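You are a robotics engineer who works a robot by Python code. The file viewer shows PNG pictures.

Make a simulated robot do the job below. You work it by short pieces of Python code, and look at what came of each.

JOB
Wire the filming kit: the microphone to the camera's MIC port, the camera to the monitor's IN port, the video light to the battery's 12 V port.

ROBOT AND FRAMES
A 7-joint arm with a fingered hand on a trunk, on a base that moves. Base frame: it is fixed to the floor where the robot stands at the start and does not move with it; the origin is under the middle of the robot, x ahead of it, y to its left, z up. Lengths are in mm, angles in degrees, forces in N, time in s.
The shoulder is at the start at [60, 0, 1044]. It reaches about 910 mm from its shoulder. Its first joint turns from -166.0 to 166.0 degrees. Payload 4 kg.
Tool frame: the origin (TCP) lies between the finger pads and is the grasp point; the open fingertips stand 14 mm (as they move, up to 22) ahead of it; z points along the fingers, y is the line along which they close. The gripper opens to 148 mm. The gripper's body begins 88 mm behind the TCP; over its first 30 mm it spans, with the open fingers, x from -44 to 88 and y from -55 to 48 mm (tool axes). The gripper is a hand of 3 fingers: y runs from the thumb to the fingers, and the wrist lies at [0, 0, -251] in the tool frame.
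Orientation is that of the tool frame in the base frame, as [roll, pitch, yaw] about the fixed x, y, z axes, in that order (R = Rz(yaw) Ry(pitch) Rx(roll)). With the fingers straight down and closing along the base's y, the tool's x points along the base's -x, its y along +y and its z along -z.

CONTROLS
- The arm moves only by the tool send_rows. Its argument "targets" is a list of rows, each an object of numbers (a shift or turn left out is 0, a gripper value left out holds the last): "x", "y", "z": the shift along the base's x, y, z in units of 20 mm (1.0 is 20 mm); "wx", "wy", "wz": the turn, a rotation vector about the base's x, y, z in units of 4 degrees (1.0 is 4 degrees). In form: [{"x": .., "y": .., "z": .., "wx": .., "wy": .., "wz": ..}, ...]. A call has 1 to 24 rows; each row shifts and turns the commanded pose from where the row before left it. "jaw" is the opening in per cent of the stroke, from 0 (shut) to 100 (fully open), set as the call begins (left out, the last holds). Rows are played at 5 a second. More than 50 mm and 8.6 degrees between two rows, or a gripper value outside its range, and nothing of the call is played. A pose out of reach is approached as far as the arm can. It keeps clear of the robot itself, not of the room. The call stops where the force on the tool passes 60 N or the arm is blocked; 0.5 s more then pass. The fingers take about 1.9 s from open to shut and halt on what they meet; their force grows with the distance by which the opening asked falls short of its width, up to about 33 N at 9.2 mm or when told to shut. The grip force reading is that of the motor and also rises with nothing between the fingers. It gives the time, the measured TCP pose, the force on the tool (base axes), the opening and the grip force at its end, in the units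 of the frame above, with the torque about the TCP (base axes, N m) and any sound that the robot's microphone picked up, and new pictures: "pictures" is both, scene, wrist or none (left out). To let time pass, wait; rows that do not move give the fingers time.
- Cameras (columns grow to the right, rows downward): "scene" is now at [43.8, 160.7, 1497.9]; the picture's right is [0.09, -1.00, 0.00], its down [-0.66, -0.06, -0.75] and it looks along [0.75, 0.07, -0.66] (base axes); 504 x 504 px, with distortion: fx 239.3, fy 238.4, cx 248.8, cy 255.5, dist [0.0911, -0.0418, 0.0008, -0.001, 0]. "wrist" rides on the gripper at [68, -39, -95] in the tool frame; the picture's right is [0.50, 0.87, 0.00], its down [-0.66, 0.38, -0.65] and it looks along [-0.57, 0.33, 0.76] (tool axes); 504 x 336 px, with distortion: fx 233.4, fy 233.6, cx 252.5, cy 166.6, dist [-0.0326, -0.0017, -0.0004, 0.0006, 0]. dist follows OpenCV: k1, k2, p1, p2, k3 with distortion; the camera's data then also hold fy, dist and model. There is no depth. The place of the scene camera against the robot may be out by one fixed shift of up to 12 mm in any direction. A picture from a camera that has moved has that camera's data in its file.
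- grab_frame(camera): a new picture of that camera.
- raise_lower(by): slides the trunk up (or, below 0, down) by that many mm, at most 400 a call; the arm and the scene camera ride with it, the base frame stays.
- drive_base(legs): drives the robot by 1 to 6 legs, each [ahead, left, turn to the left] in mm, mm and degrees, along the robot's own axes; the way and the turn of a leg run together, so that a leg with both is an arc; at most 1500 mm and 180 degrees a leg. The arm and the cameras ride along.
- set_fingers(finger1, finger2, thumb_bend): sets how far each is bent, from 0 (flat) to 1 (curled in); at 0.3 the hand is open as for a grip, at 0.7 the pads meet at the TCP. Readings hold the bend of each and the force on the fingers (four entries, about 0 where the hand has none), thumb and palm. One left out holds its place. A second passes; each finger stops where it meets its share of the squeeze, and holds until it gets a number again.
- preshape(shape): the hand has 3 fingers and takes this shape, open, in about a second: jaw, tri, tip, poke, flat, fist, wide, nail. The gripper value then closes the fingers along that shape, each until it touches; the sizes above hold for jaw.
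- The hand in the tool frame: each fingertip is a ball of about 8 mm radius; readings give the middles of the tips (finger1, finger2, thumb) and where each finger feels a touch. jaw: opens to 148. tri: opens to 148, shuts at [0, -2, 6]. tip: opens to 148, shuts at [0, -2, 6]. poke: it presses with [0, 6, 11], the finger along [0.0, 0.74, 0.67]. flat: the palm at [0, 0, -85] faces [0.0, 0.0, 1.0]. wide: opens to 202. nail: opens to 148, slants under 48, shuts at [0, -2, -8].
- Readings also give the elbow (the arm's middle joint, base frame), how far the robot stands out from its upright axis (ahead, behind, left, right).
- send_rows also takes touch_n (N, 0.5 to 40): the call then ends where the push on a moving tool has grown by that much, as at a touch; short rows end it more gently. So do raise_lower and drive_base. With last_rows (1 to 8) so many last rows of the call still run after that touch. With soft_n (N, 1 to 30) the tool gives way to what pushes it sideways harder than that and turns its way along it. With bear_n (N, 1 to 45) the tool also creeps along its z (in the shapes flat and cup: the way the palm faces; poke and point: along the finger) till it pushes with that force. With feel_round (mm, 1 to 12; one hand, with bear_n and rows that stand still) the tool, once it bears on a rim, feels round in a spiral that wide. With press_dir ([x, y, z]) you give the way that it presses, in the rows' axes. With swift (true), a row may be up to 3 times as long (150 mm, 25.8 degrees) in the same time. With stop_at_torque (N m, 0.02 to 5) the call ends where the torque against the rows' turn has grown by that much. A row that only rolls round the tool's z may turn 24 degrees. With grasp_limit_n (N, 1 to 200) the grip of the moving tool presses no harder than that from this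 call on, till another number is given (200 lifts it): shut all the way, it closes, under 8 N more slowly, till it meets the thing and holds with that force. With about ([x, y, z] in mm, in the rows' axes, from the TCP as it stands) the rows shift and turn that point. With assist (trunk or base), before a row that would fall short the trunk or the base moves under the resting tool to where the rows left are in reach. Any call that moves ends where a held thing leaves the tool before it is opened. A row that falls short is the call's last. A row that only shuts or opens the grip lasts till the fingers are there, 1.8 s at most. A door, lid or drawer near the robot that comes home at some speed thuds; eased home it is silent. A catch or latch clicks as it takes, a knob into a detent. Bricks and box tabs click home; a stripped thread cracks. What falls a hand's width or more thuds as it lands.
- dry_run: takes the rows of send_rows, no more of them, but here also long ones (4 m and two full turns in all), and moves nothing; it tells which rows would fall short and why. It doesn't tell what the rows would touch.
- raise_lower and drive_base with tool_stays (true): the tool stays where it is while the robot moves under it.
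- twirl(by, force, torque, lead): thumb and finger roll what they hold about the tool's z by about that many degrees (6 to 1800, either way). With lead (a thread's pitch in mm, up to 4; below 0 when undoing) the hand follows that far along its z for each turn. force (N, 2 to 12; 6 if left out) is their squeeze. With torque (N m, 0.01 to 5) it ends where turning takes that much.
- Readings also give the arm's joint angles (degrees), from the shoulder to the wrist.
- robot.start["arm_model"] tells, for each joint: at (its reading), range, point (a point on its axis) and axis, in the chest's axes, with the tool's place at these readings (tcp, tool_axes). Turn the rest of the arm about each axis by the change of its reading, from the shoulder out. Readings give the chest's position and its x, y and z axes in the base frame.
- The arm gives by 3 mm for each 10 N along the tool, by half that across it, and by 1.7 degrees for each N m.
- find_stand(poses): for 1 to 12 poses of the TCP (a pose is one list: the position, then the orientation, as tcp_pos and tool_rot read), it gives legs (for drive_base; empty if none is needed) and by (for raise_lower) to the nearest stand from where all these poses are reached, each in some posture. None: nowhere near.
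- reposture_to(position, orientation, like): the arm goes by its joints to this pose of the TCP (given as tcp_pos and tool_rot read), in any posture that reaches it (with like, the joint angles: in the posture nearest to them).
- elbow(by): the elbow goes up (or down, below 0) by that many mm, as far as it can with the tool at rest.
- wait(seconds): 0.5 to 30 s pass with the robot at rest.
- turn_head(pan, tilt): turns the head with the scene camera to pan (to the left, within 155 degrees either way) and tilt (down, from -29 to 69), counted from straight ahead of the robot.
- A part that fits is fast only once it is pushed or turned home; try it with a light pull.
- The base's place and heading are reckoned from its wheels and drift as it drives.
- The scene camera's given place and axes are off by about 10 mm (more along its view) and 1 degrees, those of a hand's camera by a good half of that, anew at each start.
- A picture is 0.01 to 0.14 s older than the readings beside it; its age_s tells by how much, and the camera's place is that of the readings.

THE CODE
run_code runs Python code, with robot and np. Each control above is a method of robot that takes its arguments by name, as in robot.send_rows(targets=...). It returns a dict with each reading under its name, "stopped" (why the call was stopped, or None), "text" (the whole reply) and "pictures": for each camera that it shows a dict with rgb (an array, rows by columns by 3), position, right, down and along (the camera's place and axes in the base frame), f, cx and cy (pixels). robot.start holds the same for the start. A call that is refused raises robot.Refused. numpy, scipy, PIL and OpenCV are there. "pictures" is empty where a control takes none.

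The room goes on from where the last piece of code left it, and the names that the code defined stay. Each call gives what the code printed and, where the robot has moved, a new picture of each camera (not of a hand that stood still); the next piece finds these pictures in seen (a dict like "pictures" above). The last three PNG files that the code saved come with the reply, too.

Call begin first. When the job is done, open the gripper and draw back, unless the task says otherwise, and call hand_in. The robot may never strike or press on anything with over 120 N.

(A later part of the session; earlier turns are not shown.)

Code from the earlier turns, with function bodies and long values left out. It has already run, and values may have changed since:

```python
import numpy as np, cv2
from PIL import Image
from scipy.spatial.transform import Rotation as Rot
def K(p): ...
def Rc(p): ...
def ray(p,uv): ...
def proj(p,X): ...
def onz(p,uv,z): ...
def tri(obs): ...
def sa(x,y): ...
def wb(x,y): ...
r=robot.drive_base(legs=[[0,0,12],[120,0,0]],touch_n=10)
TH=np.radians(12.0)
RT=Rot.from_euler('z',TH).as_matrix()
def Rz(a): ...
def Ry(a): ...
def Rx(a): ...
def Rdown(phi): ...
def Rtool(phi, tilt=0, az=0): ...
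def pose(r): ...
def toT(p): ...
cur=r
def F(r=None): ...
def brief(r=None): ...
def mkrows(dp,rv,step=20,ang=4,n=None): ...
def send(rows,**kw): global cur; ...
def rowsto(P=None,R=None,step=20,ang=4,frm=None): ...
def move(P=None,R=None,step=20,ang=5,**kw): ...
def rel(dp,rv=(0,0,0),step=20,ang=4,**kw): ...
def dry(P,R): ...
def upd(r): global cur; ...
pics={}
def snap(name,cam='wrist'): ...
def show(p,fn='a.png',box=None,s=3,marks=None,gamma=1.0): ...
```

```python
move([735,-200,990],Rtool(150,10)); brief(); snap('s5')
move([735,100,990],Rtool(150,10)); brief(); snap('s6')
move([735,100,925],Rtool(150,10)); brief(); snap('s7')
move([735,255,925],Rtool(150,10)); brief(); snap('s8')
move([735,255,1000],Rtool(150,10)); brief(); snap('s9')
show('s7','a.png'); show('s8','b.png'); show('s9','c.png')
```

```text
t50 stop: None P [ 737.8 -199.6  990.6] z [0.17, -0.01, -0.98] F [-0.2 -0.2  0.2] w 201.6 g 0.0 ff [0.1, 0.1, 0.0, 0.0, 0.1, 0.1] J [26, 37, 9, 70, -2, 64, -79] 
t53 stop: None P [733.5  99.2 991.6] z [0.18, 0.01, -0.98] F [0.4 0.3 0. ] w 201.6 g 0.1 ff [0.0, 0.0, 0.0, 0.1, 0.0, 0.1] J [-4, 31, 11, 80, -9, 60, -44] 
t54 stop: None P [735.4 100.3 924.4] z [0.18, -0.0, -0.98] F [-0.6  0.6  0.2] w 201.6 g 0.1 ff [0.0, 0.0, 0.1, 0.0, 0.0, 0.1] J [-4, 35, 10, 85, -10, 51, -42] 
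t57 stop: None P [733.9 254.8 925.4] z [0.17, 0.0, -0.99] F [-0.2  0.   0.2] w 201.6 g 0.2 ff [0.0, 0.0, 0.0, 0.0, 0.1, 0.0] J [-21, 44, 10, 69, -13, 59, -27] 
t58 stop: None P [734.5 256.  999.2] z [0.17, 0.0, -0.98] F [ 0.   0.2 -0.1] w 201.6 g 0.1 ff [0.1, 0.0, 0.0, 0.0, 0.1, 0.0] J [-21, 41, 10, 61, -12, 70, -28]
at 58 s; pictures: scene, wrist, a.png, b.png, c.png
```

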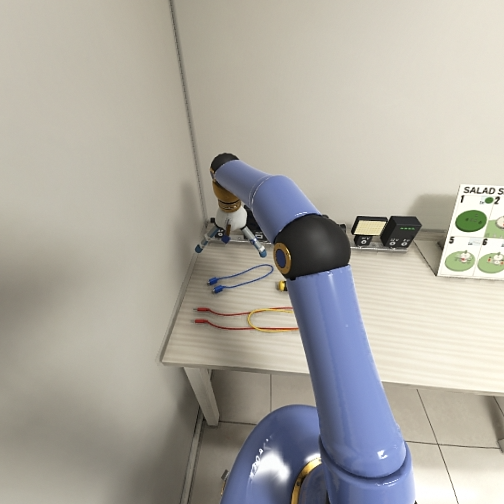

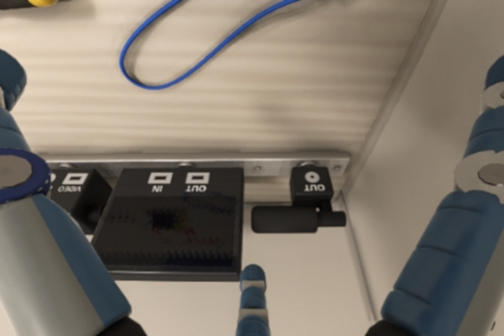

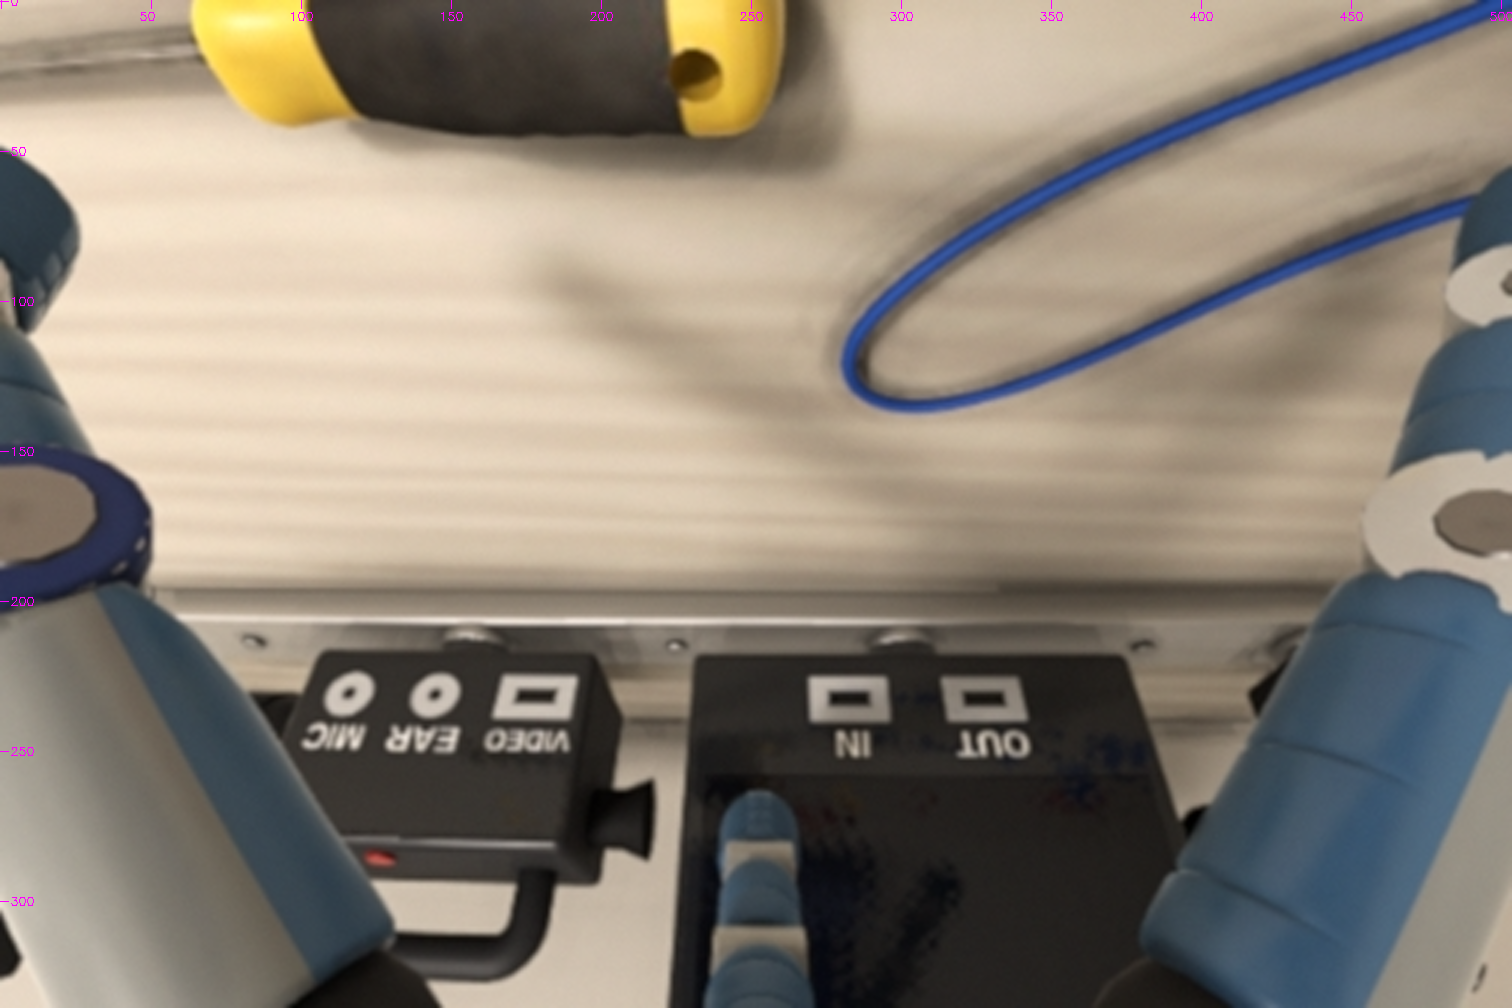

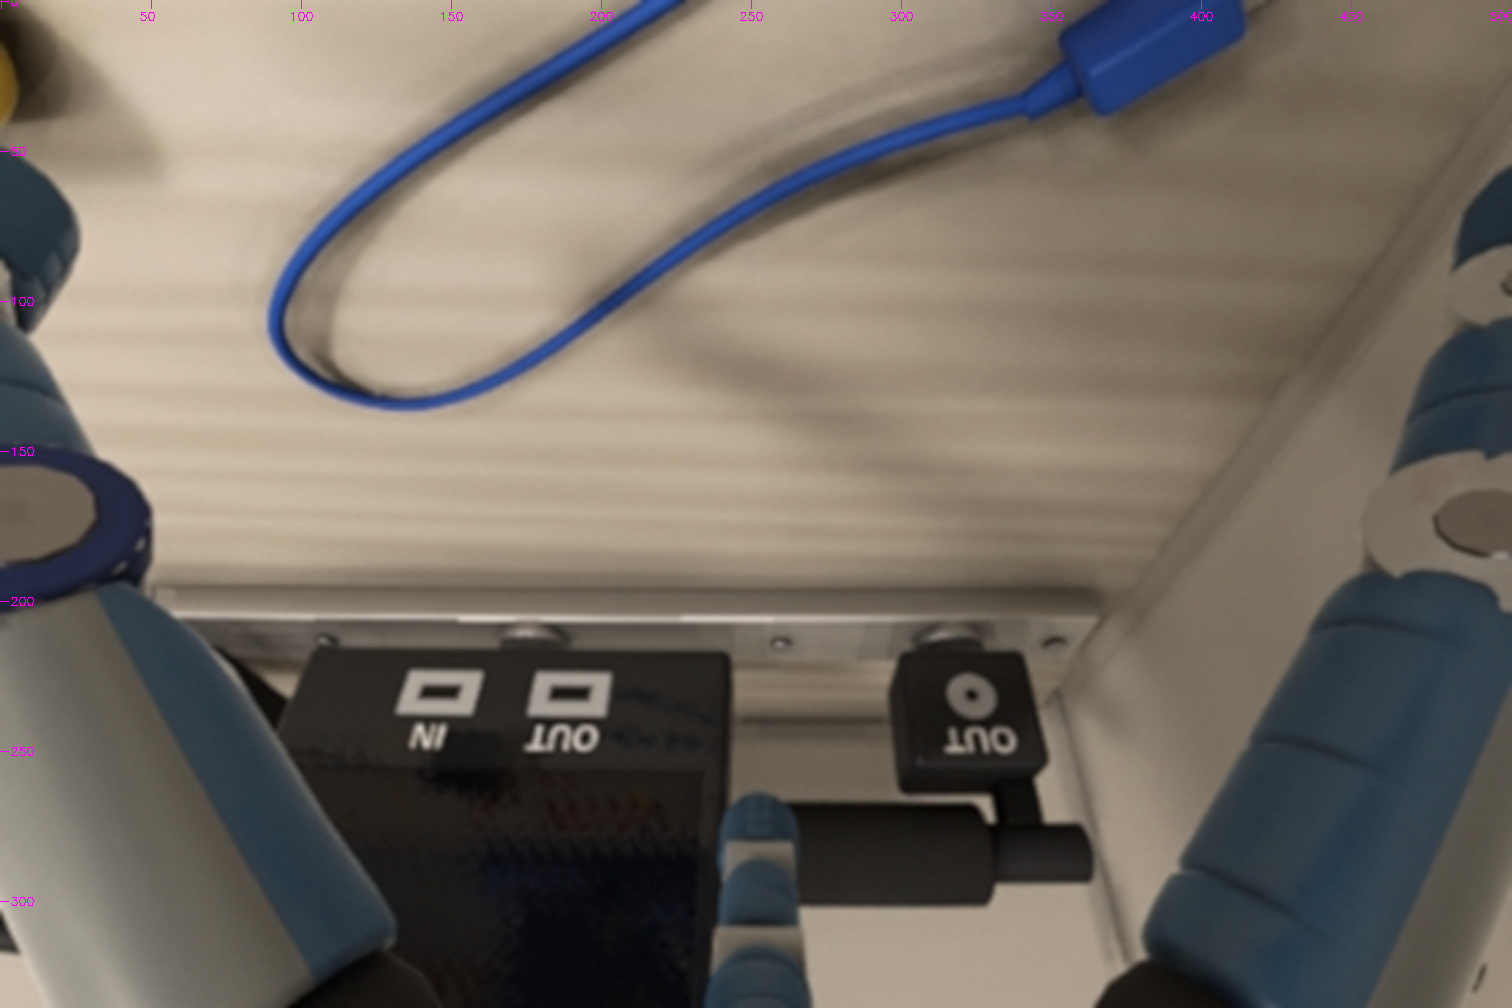

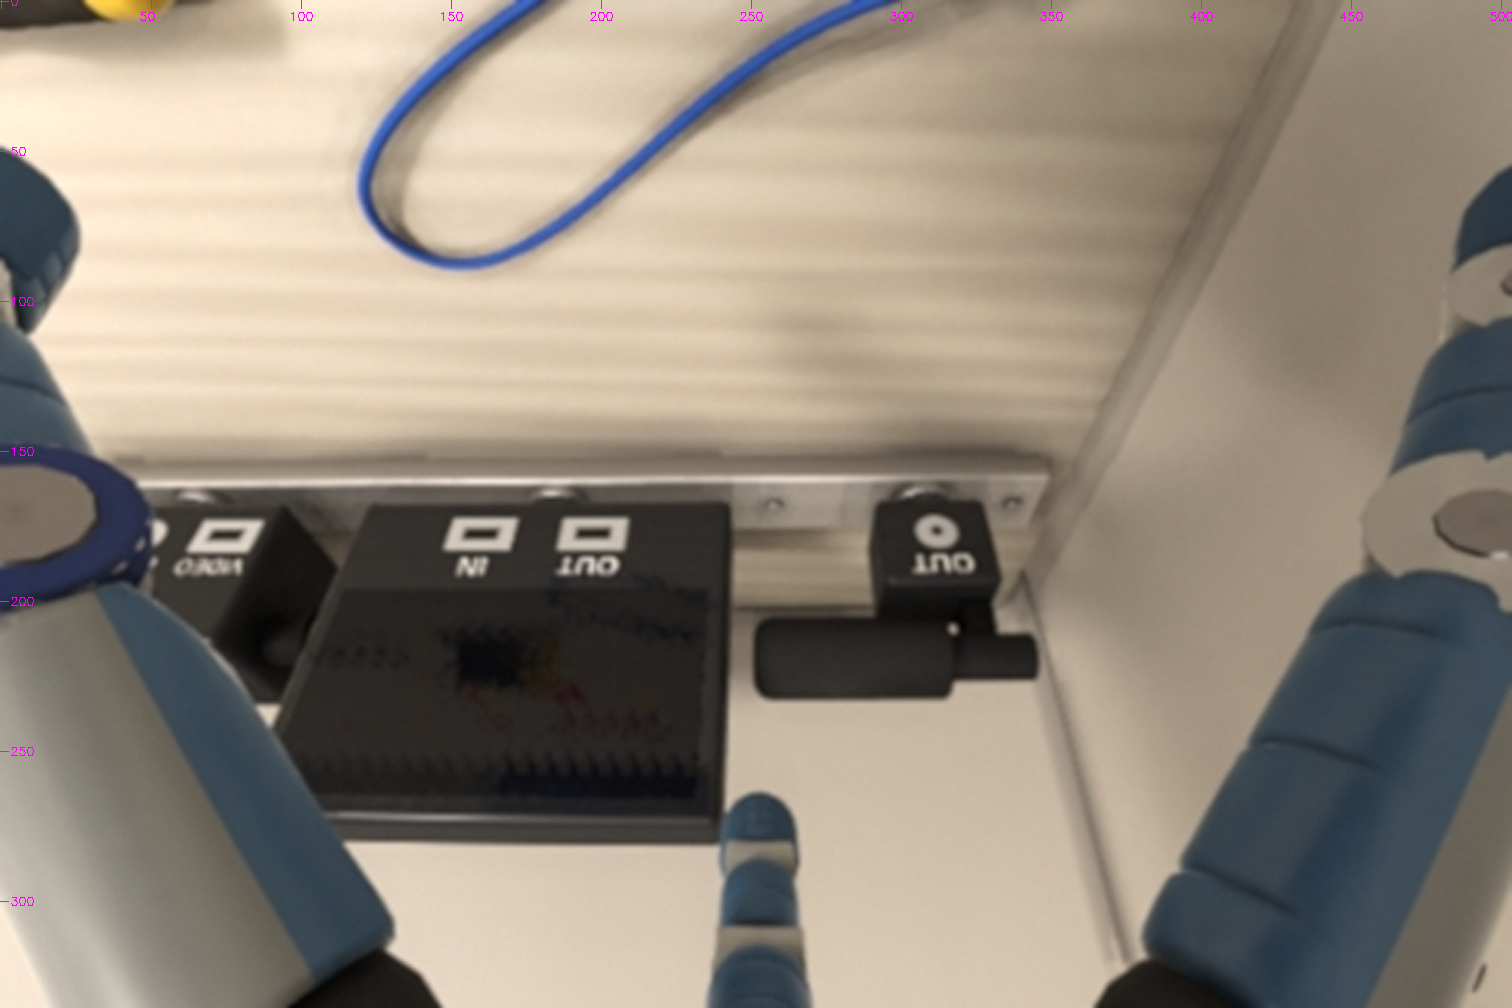

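```python
move([680,265,950],Rtool(150,-12)); brief(); snap('p1')
move([545,265,935],Rtool(150,-12)); brief(); snap('p2')
move([530,100,935],Rtool(150,-12)); brief(); snap('p3')
show('p1','a.png'); show('p2','b.png'); show('p3','c.png')
```

```text
t59 stop: None P [682.3 264.9 951.9] z [-0.2, -0.01, -0.98] F [0.1 0.2 0.1] w 201.6 g 0.0 ff [0.1, 0.0, 0.0, 0.0, 0.0, 0.0] J [-20, 53, 13, 48, -5, 90, -30] 
t61 stop: None P [543.9 264.6 935.2] z [-0.21, -0.01, -0.98] F [-0.8  0.4 -0.3] w 201.6 g 0.1 ff [0.0, 0.0, 0.1, 0.0, 0.1, 0.1] J [-21, 31, 16, 92, -2, 69, -24] 
t64 stop: None P [531.3  99.8 933.6] z [-0.21, 0.01, -0.98] F [ 0.  -0.3 -0.3] w 201.6 g 0.1 ff [0.0, 0.0, 0.0, 0.0, 0.0, 0.1] J [-3, 18, 12, 111, 0, 63, -44]
at 64 s; pictures: scene, wrist, a.png, b.png, c.png
```

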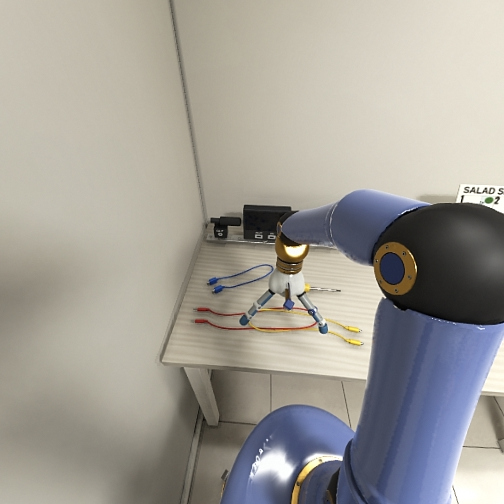

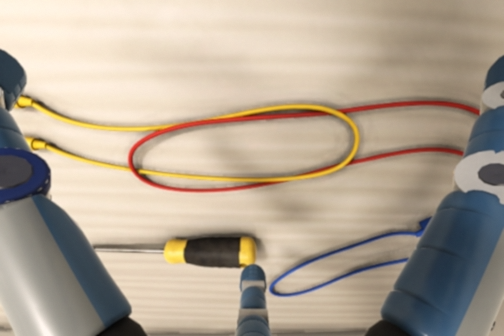

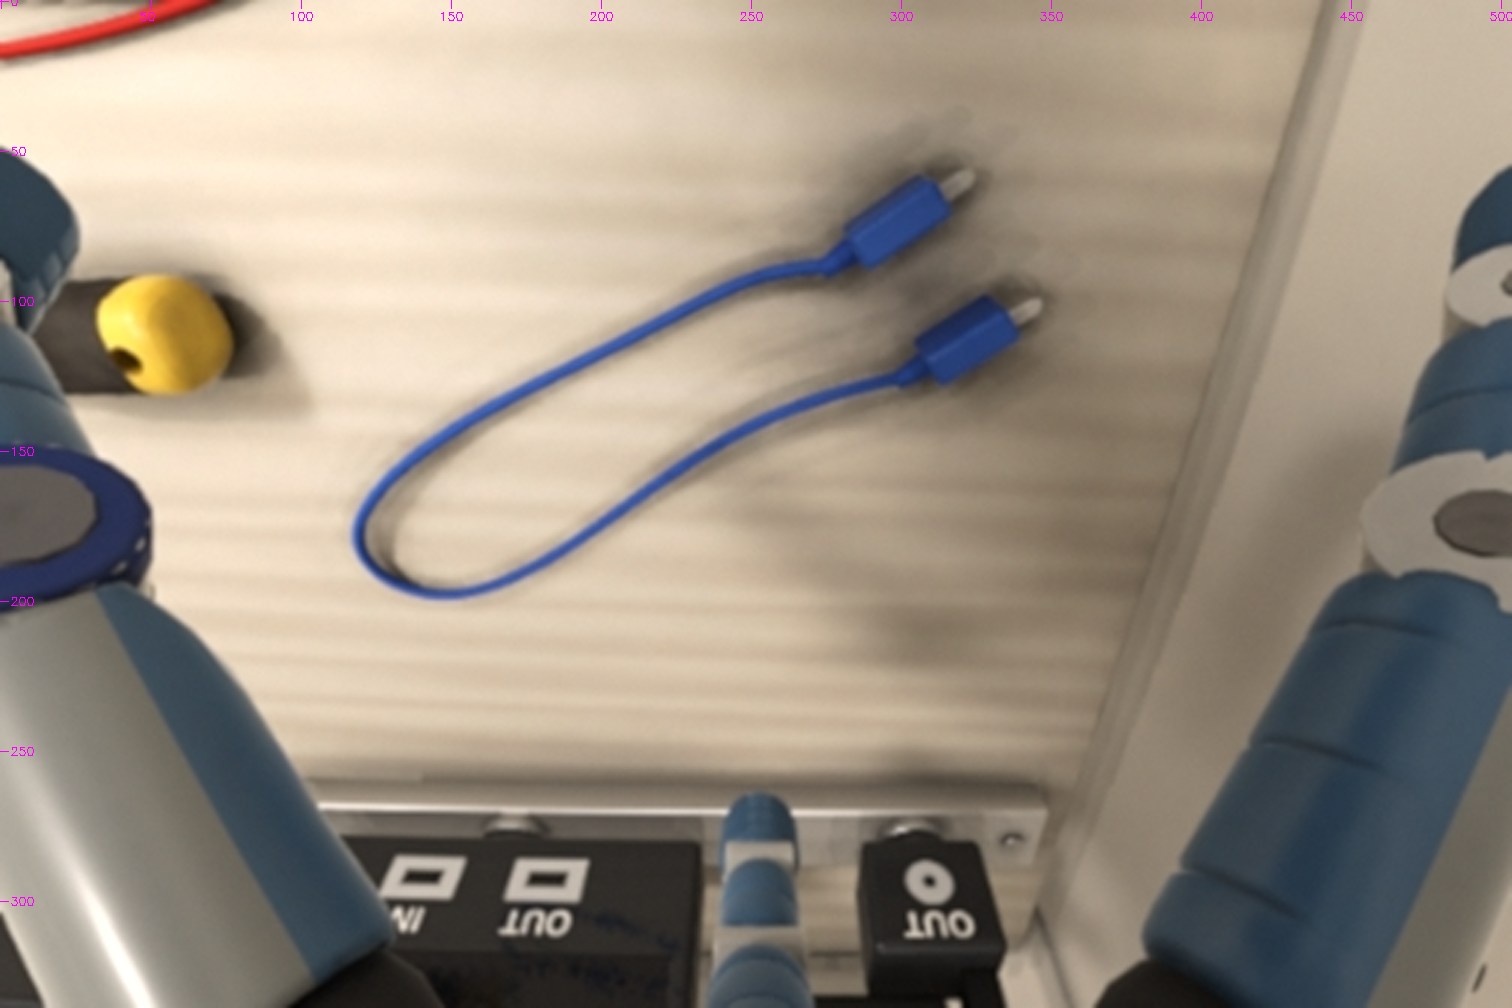

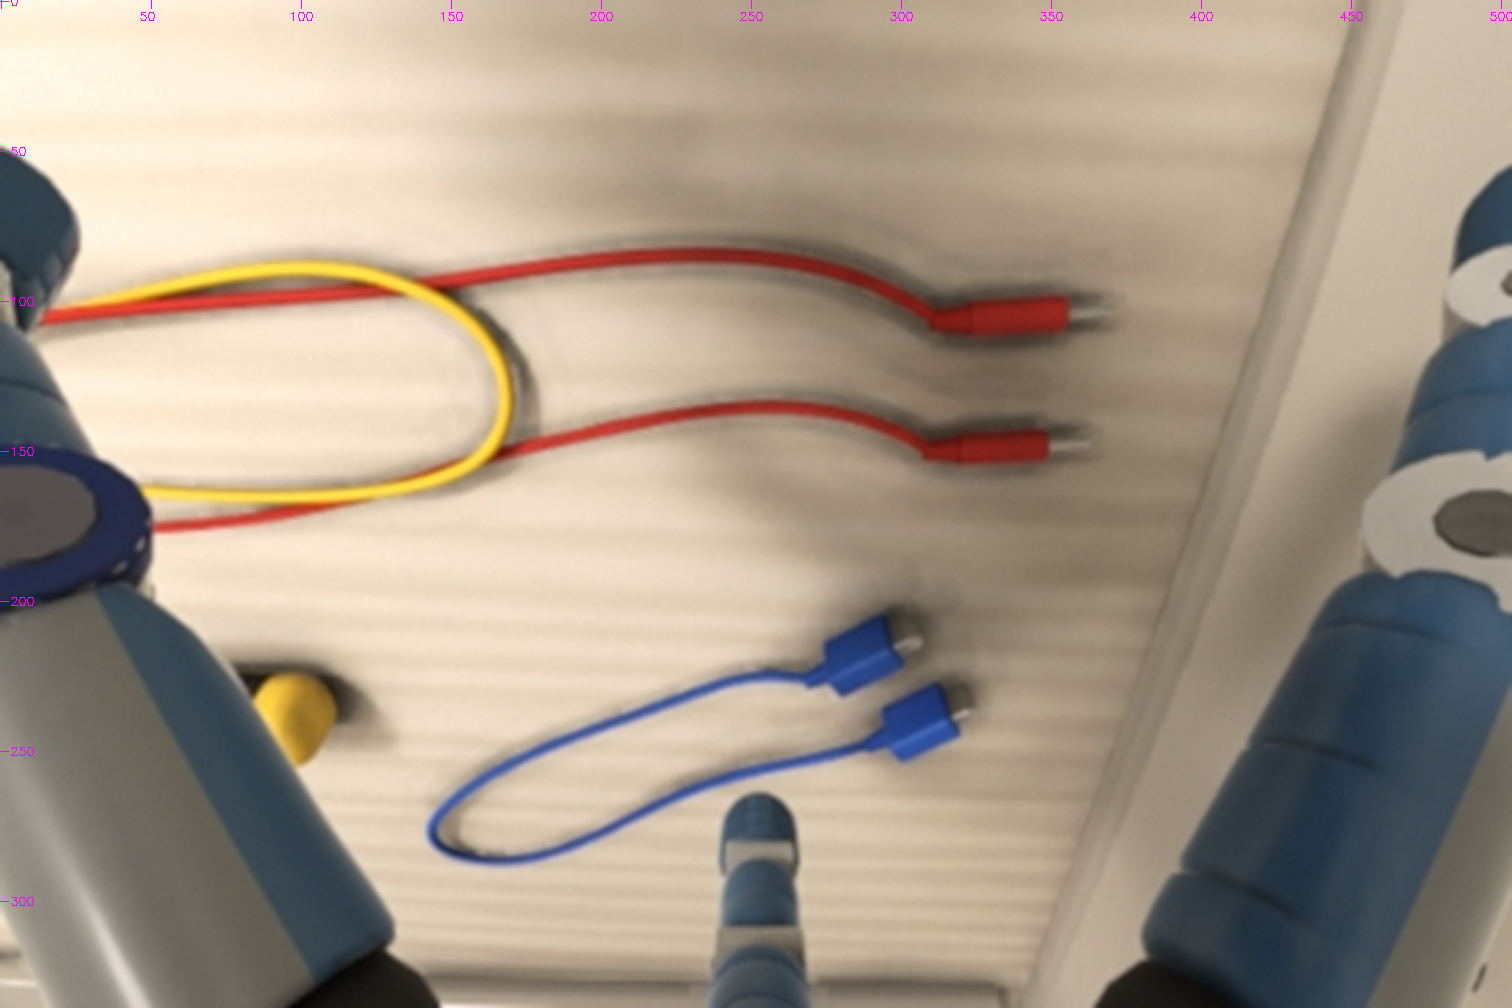

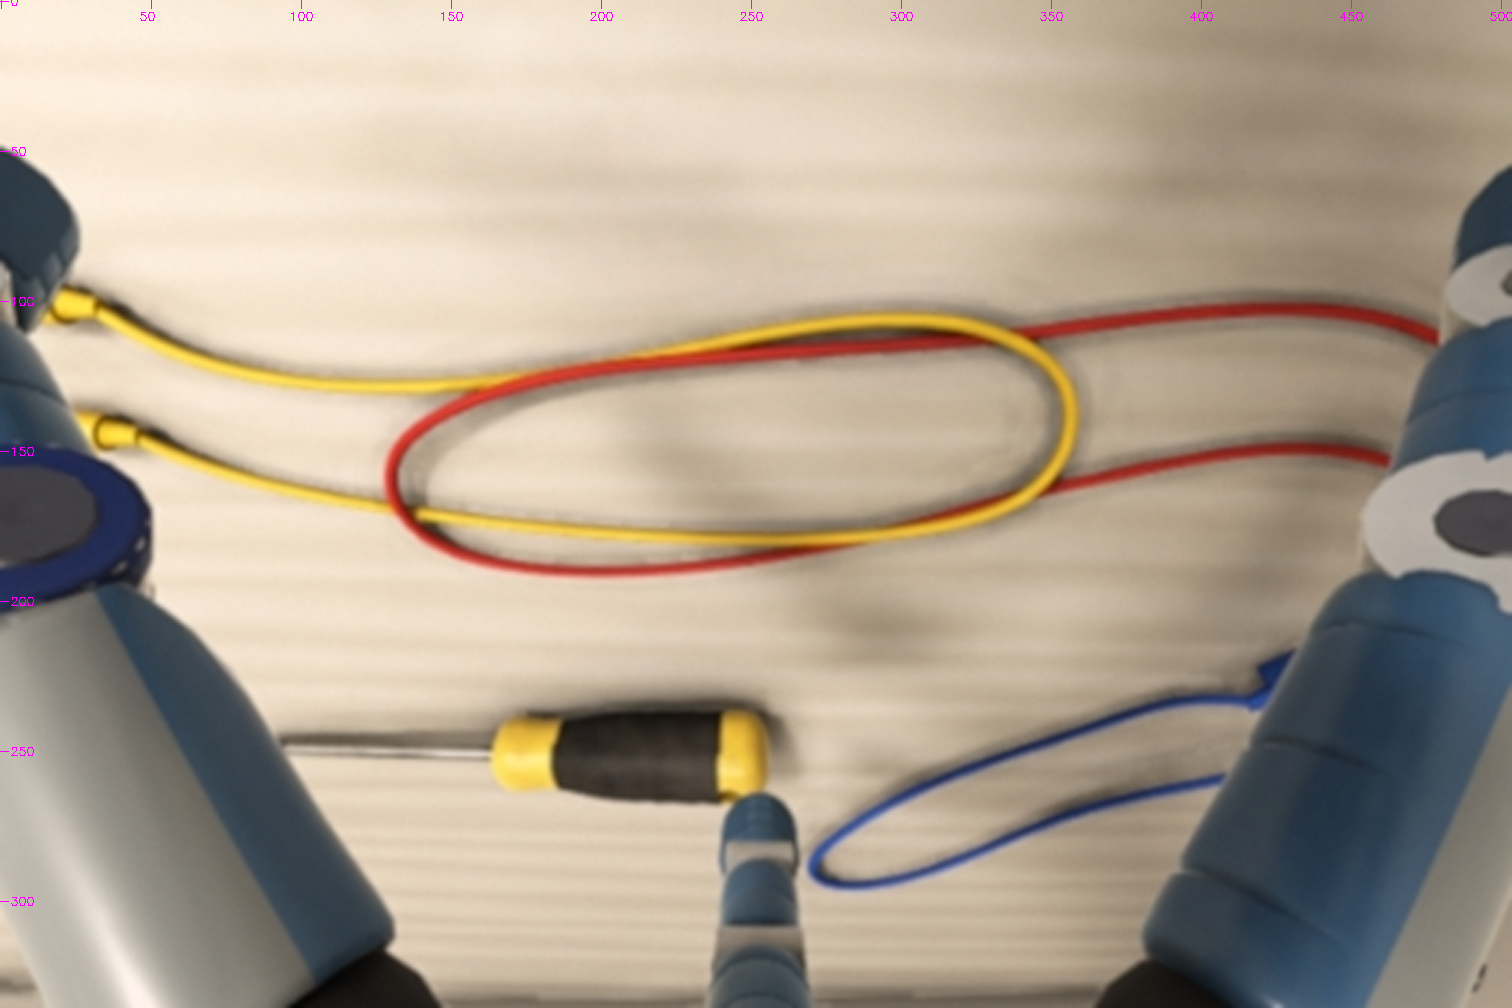

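```python
move([530,-90,915],Rtool(150,-12)); brief(); snap('p4')
move([470,-120,930],Rtool(150,0)); brief(); snap('p5')
move([740,-130,960],Rtool(190,0)); brief(); snap('c1')
move([740,60,960],Rtool(105,0)); brief(); snap('c2')
show('p4','a.png'); show('c1','b.png'); show('c2','c.png')
```

```text
t66 stop: None P [528.3 -90.9 914.4] z [-0.21, -0.0, -0.98] F [-0.2 -0.8 -0.1] w 201.6 g 0.0 ff [0.0, 0.0, 0.1, 0.0, 0.0, 0.0] J [16, 19, 3, 113, -4, 60, -70] 
t67 stop: None P [ 468.9 -119.5  931.2] z [0.01, -0.0, -1.0] F [-0.2  0.2 -0.5] w 201.6 g 0.0 ff [0.1, 0.0, 0.0, 0.1, 0.0, 0.0] J [23, 2, 0, 131, 0, 46, -83] 
t70 stop: None P [ 741.2 -128.8  960.4] z [-0.0, -0.01, -1.0] F [-1.2  0.8  0.1] w 201.6 g 0.0 ff [0.0, 0.0, 0.1, 0.1, 0.0, 0.0] J [18, 43, 9, 64, -7, 74, -109] 
t74 stop: None P [739.6  57.9 961.1] z [0.01, -0.0, -1.0] F [ 0.  -0.3 -0.1] w 201.6 g 0.0 ff [0.0, 0.1, 0.0, 0.0, 0.0, 0.2] J [-9, 40, -6, 69, 4, 71, -12]
at 74 s; pictures: scene, wrist, a.png, b.png, c.png
```

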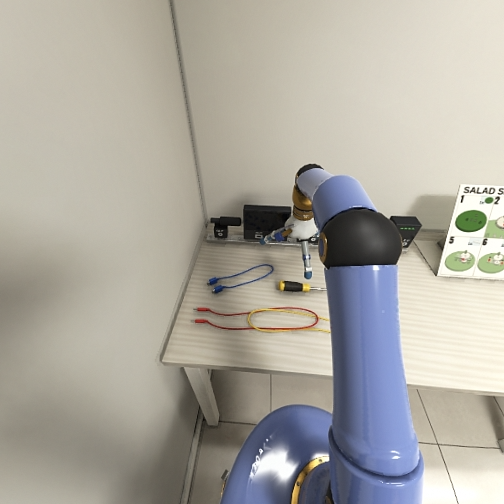

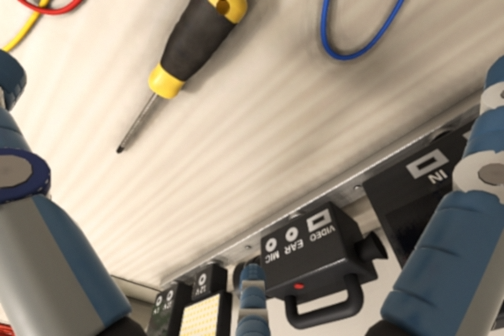

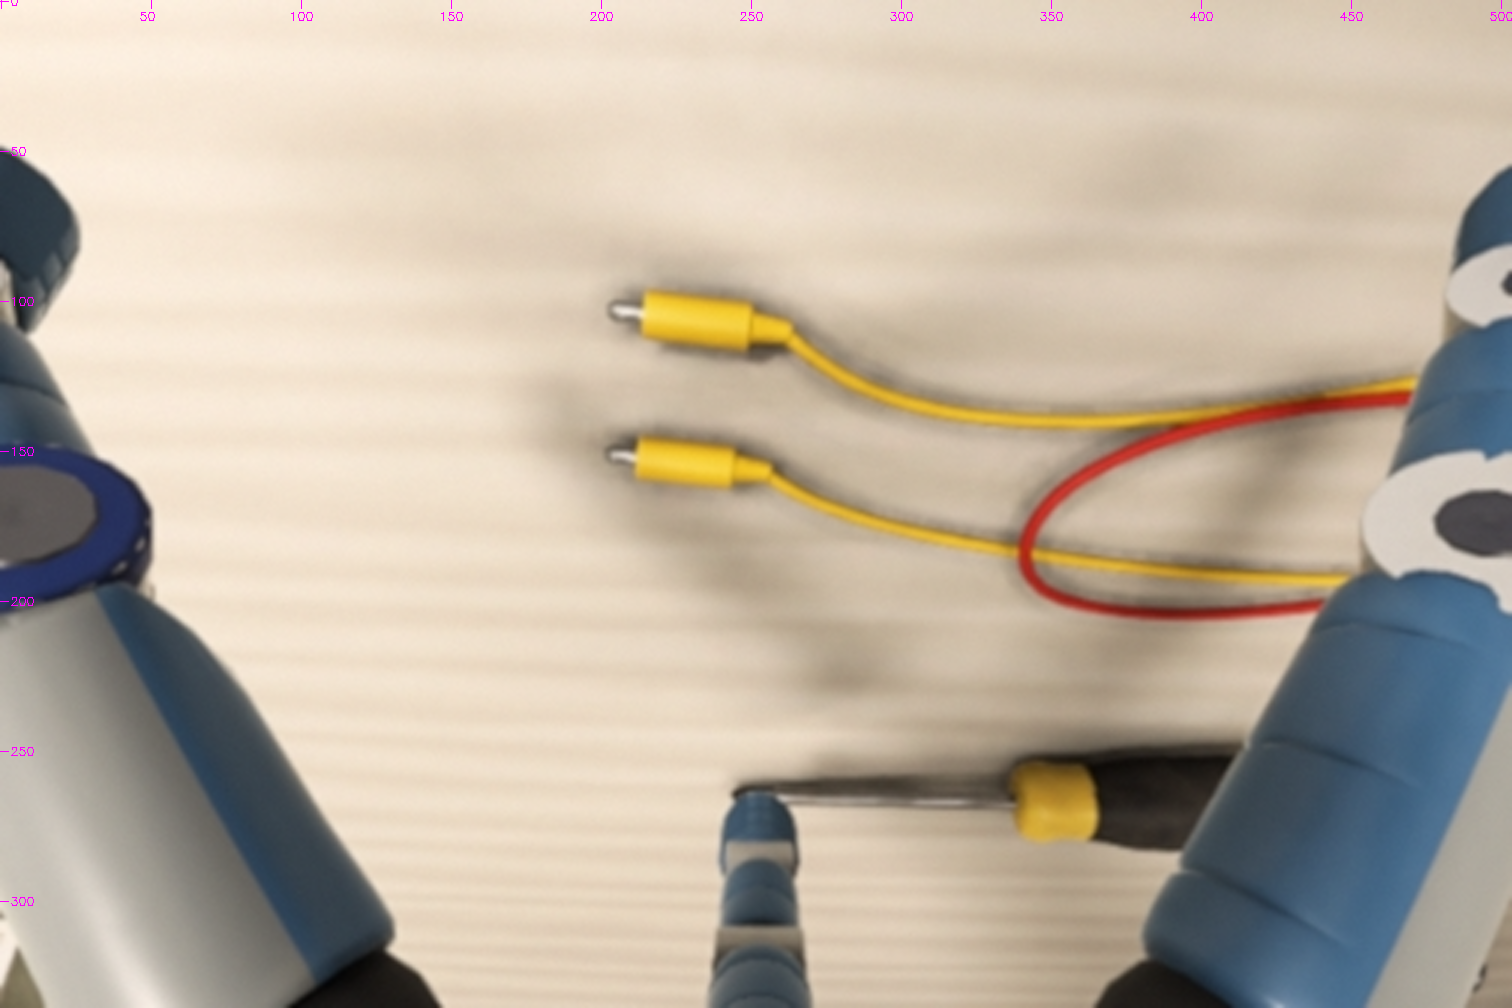

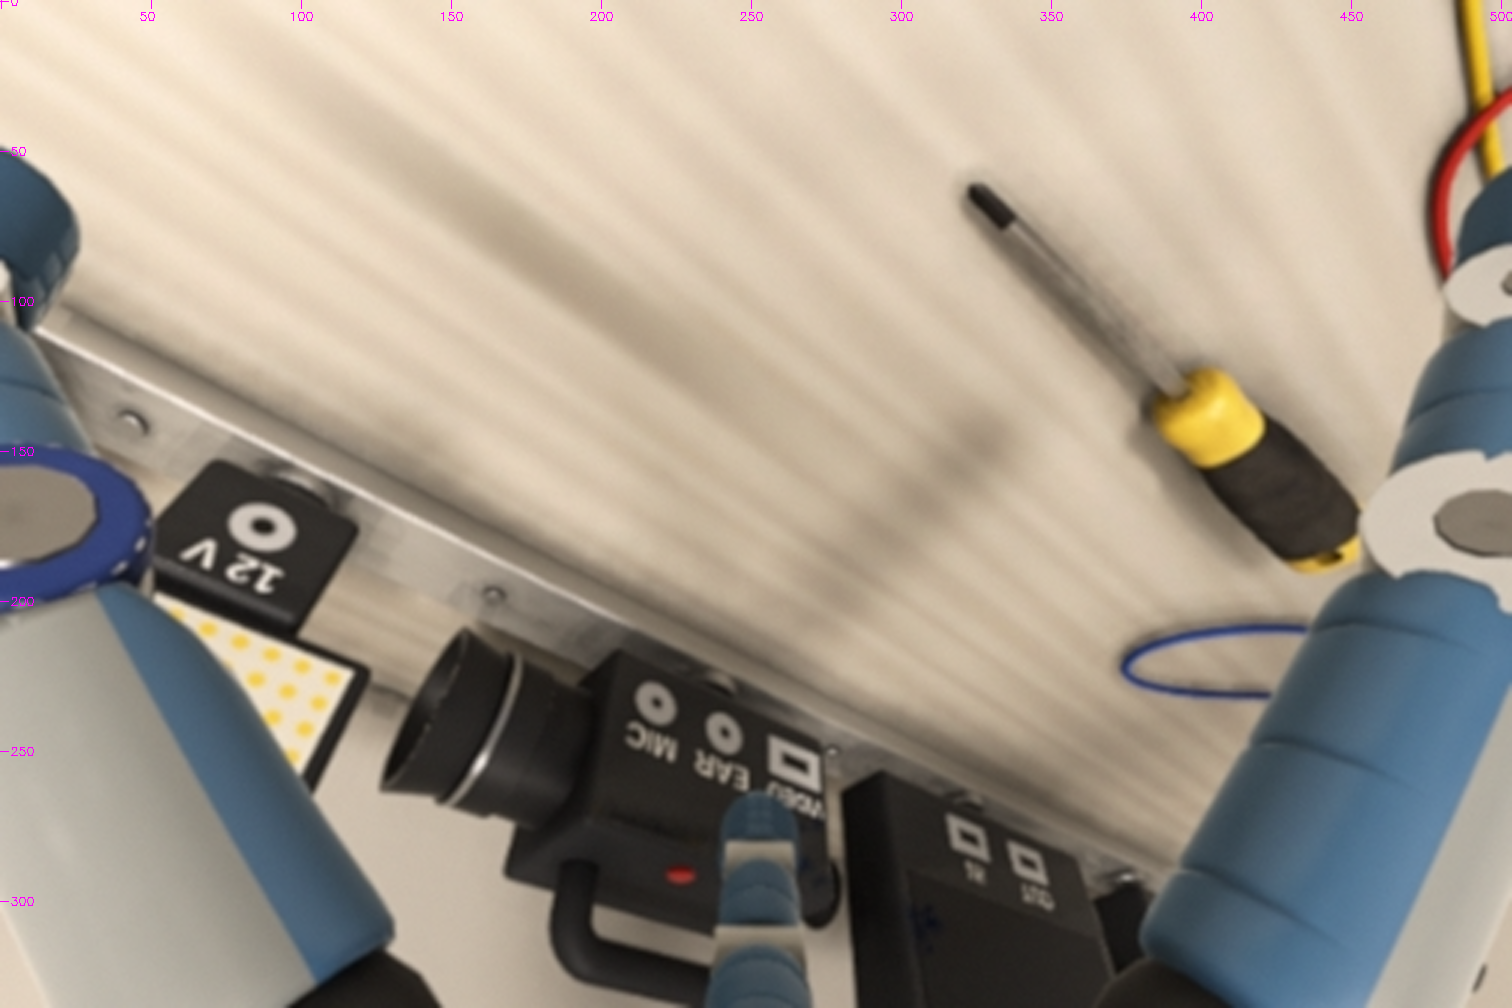

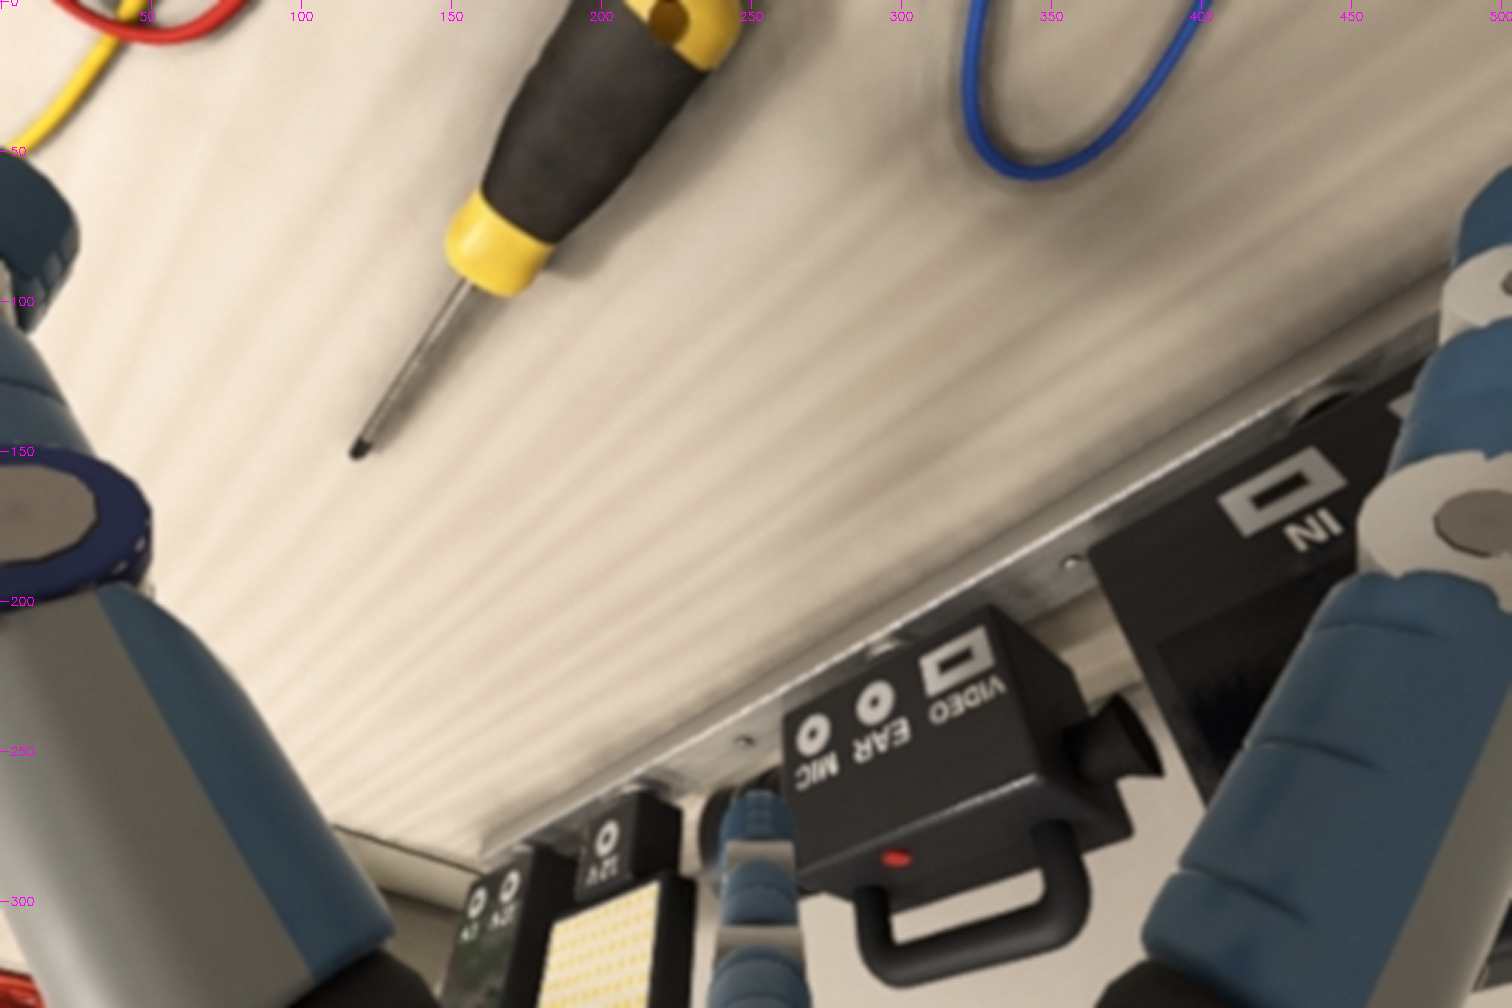

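```python
from scipy import ndimage as ndi
from scipy.optimize import least_squares
def d3(x,y): return ((x+.5)/3-.5,(y+.5)/3-.5)
man={'s1':{'bat12':(219,541),'light':(431,541),'MIC':(765,540),'EAR':(843,540),'VID':(934,540),'IN':(1201,539),'OUT':(1313,538)},
's2':{'light':(311,721),'MIC':(706,727),'EAR':(798,727),'VID':(906,727)},
's3':{'bat12':(373,731),'light':(635,733),'MIC':(1035,732),'EAR':(1127,731)},
's4':{'bat5':(582,734),'bat12':(688,734),'light':(956,733)},
's7':{'MIC':(349,693),'EAR':(435,694),'VID':(535,696),'IN':(849,698),'OUT':(984,698)},
's8':{'IN':(439,692),'OUT':(570,693),'mic':(971,695)},
's9':{'VID':(225,536),'IN':(480,534),'OUT':(593,533),'mic':(936,530)},
'p1':{'IN':(424,877),'OUT':(546,880),'mic':(929,881)},
'c1':{'light':(262,526),'MIC':(656,703),'EAR':(724,733),'VID':(794,764),'IN':(968,838),'OUT':(1027,863)},
'c2':{'IN':(1282,491),'VID':(956,661),'EAR':(875,703),'MIC':(813,734),'light':(607,838),'bat12':(510,885)}}
def hole(p,uv,r=3.0):
    # centre of the dark hole: weighted centroid of the enclosed dark blob
    g=p['rgb'].astype(float).mean(2); x,y=int(round(uv[0])),int(round(uv[1])); h=30
    g=np.pad(g,h,mode='edge')[y:y+2*h+1,x:x+2*h+1]; s=6
    G=cv2.resize(g,None,fx=s,fy=s,interpolation=cv2.INTER_CUBIC)
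    c=int((h+.5)*s); loc=G[c-8*s:c+8*s,c-8*s:c+8*s]; hi=np.percentile(loc,95); lo=np.percentile(loc,5)
    m=G>(hi+lo)/2; lab,n=ndi.label(m); best=None
    for i in range(1,n+1):
        f=ndi.binary_fill_holes(lab==i)
        if f[c,c] and (best is None or f.sum()<best.sum()): best=f
    if best is None: return None
    cy,cx=ndi.center_of_mass(best)
    return np.array([x-h+(cx+.5)/s-.5,y-h+(cy+.5)/s-.5])
obs=[]
for n,d in man.items():
    for k,xy in d.items():
        uv=np.array(d3(*xy)); h=hole(pics[n],uv)
        if h is not None and np.linalg.norm(h-uv)<0.8: uv=h
        else: print('manual',n,k,h,uv)
        obs.append((n,k,uv))
names=sorted({k for _,k,_ in obs})
X0={k:tri([(pics[n],uv) for n,kk,uv in obs if kk==k])[0] if sum(kk==k for _,kk,_ in obs)>1 else np.array([885,-340,885.]) for k in names}
for n in ['s5','s6']:
    for k in names:
        uv=proj(pics[n],X0[k])[0]
        if 70<uv[0]<440:
            h=hole(pics[n],uv)
            if h is not None and np.linalg.norm(h-uv)<4: obs.append((n,k,h))
def corr(p,c):
    q=dict(p); R=Rc(p); R2=R@Rot.from_rotvec(c[3:6],degrees=True).as_matrix()
    q['position']=np.array(p['position'])+R@c[:3]; q['right'],q['down'],q['along']=R2.T
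    if len(c)>6: q['f']=p['f']*(1+c[6]/100); q['fy']=p['fy']*(1+c[6]/100)
    return q
def res(x):
    c=x[:7]; X=x[7:].reshape(-1,3); out=[]
    cp={n:corr(pics[n],c) for n in {o[0] for o in obs}}
    for n,k,uv in obs: out+=list((proj(cp[n],X[names.index(k)])[0]-uv)/0.3)
    return np.r_[out,c[:3]/5,c[3:6]/0.6,c[6]/0.5]
x0=np.r_[np.zeros(7),np.concatenate([X0[k] for k in names])]
print('rms0',np.sqrt(np.mean(res(x0)[:-7]**2))*.3)
s=least_squares(res,x0); print('rms',np.sqrt(np.mean(s.fun[:-7]**2))*.3, np.round(s.x[:7],2).tolist()); sd=np.sqrt(np.diag(np.linalg.inv(s.jac.T@s.jac)));print(np.round(sd[:7],2).tolist())
for i,k in enumerate(names): print(k,X0[k],s.x[7+3*i:10+3*i],sd[7+3*i:10+3*i])
for (n,k,uv),e in zip(obs,s.fun[:-7].reshape(-1,2)*.3): print(n,k,e,end='; ')
```

```text
manual s1 VID [310.2 179.9] [311.  179.7]
manual p1 IN [140.2 292.1] [141. 292.]
manual c2 bat12 [168.5 299.8] [169.7 294.7]
rms0 2.0524699603087626
rms 0.5761643997674887 [-1.56, -3.68, -0.28, -0.37, -0.02, -0.49, -0.99]
code11:55: RuntimeWarning: invalid value encountered in sqrt
  s=least_squares(res,x0); print('rms',np.sqrt(np.mean(s.fun[:-7]**2))*.3, np.round(s.x[:7],2).tolist()); sd=np.sqrt(np.diag(np.linalg.inv(s.jac.T@s.jac)));print(np.round(sd[:7],2).tolist())
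[0.42, 0.77, 1.11, 0.07, 0.06, 0.03, 0.3]
EAR [892.5 -24.2 898.2] [891.6 -25.  897.4] [0.3 0.3 1. ]
IN [891.6 132.8 896.8] [888.3 132.2 897.6] [0.3 0.3 0.9]
MIC [893.1 -57.9 897.9] [892.4 -59.  897.4] [0.3 0.3 1. ]
OUT [890.1 183.2 897.4] [886.8 182.2 898.2] [0.4 0.3 0.9]
VID [892.4  15.1 897.7] [891.   14.  897.5] [0.3 0.3 0.9]
bat12 [ 897.6 -305.9  896.5] [ 896.6 -308.1  897.7] [0.6 0.4 1. ]
bat5 [ 885. -340.  885.] [170363.9 -43575.5 -61091.4] [nan nan nan]
light [ 895.8 -206.4  897.7] [ 894.6 -208.4  898.2] [0.4 0.3 1. ]
mic [882.2 330.9 901.1] [882.  331.1 899.7] [0.8 0.4 1.1]
s1 bat12 [-0.3  0.7]; s1 light [-0.5  0.8]; s1 MIC [-0.2  0.4]; s1 EAR [-0.3  0.3]; s1 VID [-0.9  0.6]; s1 IN [-0.4  0.3]; s1 OUT [0.  0.3]; s2 light [-0.2 -0.3]; s2 MIC [ 0.3 -0.7]; s2 EAR [ 0.5 -0.6]; s2 VID [-0.  -0.8]; s3 bat12 [-0.8  0.1]; s3 light [-1.1  0.3]; s3 MIC [-1.  -0.1]; s3 EAR [-1.  0.]; s4 bat5 [-0.  0.]; s4 bat12 [ 0.5 -1.6]; s4 light [-0.1 -1.2]; s7 MIC [-0.7  0.8]; s7 EAR [-0.7  0.7]; s7 VID [-0.6  0.6]; s7 IN [-0.3  0.7]; s7 OUT [-0.5  0.6]; s8 IN [-0.9 -0.3]; s8 OUT [-0.6 -0.2]; s8 mic [-0.3  0.2]; s9 VID [ 0.1 -0.3]; s9 IN [-0.   0.1]; s9 OUT [-0. -0.]; s9 mic [0.1 0.1]; p1 IN [0.9 0.1]; p1 OUT [1. 0.]; p1 mic [0.2 0.1]; c1 light [1.  0.2]; c1 MIC [ 0.6 -0.2]; c1 EAR [ 0.5 -0.3]; c1 VID [ 0.2 -0.3]; c1 IN [ 0.3 -0.3]; c1 OUT [ 0.3 -0.3]; c2 IN [ 0.6 -0.4]; c2 VID [ 0.7 -0.5]; c2 EAR [ 0.6 -0.6]; c2 MIC [ 0.6 -0.6]; c2 light [ 0.1 -0.2]; c2 bat12 [0.1 0.1]; s5 EAR [0.7 1.1]; s5 MIC [0.6 1.1]; s5 VID [0.7 1.2]; s5 bat12 [0.6 1.1]; s5 light [0.5 1.3]; s6 EAR [-0.1 -0.8]; s6 IN [-0.3 -0.6]; s6 MIC [-0.  -0.8]; s6 OUT [ 0.1 -0.4]; s6 VID [-0.2 -0.8]; s6 mic [-0.  -0.5];
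at 74 s; pictures: none, as the robot has not moved
```

```python
CAL=s.x[:7].copy()
PORT={k:s.x[7+3*i:10+3*i].copy() for i,k in enumerate(names) if k!='bat5'}
raw=dict(pics)
pics={n:corr(p,CAL) for n,p in raw.items()}
def snap(name,cam='wrist',w=0.5):
    if w: upd(robot.wait(seconds=w))
    g=robot.grab_frame(camera=cam); p=toT(g['pictures'][cam]); p['tcp']=pose(cur); p['tips']=np.array(cur['fingertips']); raw[name]=p
    pics[name]=corr(p,CAL) if cam=='wrist' else p
    return pics[name]
def T3(*a): 
    X,e=tri([(pics[a[i]],d3(*a[i+1])) for i in range(0,len(a),2)]); return X,e
print('sd tip',T3('s2',(432,70),'s3',(1085,96),'c1',(972,187),'c2',(353,456),'p4',(735,793)))
print('blue loop',T3('s8',(410,404),'s9',(462,263),'p1',(445,594)))
print('b1 boot',T3('p1',(823,268),'p2',(807,682)),'tip',T3('p1',(972,176),'p2',(921,640)))
print('b2 boot',T3('p1',(897,379),'p2',(865,745),'s8',(1027,107)),'tip',T3('p1',(1040,303),'p2',(973,708)))
print('mon top front',T3('s9',(715,818),'s1',(1135,835)))
for n,z in [('p2',852)]:
    for k,xy in {'r1 boot':(932,321),'r1 back':(973,317),'r1 front':(1068,313),'r1 tip':(1113,311),'r1 e1':(1020,298),'r1 e2':(1020,333),'r2 boot':(924,452),'r2 back':(962,449),'r2 front':(1048,446),'r2 tip':(1089,444)}.items(): print(k,onz(pics[n],d3(*xy),z))
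for k,xy in {'y1 boot':(792,332),'y1 back':(750,326),'y1 front':(644,314),'y1 tip':(609,310),'e1':(698,296),'e2':(694,343),'y2 boot':(771,472),'y2 back':(732,467),'y2 front':(637,458),'y2 tip':(607,455)}.items(): print(k,onz(pics['p4'],d3(*xy),854))
show('p1','a.png',(260,40,360,140),9,gamma=.8); show('p2','b.png',(250,180,350,280),9,gamma=.8); show('p5','c.png')
```

```text
sd tip (array([ 689.1, -102. ,  853.5]), array([0.6, 1.1, 0.4, 0.8, 0.6]))
blue loop (array([783.5, 145.8, 851.2]), array([1.6, 0.3, 1.5]))
b1 boot (array([661.2, 280.1, 858. ]), array([0.1, 0.1])) tip (array([636.5, 316.7, 863.4]), array([0.2, 0.2]))
b2 boot (array([695.5, 304.4, 855.9]), array([1.3, 0.5, 1.3])) tip (array([668.9, 340.4, 862.2]), array([0.9, 0.9]))
mon top front (array([1198.9,  222.5,  941.2]), array([4.4, 4.4]))
r1 boot [533.8 308.9 852. ]
r1 back [532.5 320.  852. ]
r1 front [530.9 345.8 852. ]
r1 tip [530.1 358.  852. ]
r1 e1 [527.1 331.9 852. ]
r1 e2 [536.7 333.7 852. ]
r2 boot [573.3 311.6 852. ]
r2 back [572.1 322.9 852. ]
r2 front [570.7 348.7 852. ]
r2 tip [569.8 360.9 852. ]
y1 boot [516.1 -85.9 854. ]
y1 back [514.7 -96.3 854. ]
y1 front [ 511.8 -122.3  854. ]
y1 tip [ 510.8 -130.8  854. ]
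e1 [ 507.4 -108.8  854. ]
e2 [ 519.  -110.3  854. ]
y2 boot [554.9 -90.6 854. ]
y2 back [ 553.4 -101.3  854. ]
y2 front [ 550.9 -127.1  854. ]
y2 tip [ 550.  -135.2  854. ]
at 74 s; pictures: a.png, b.png, c.png
```

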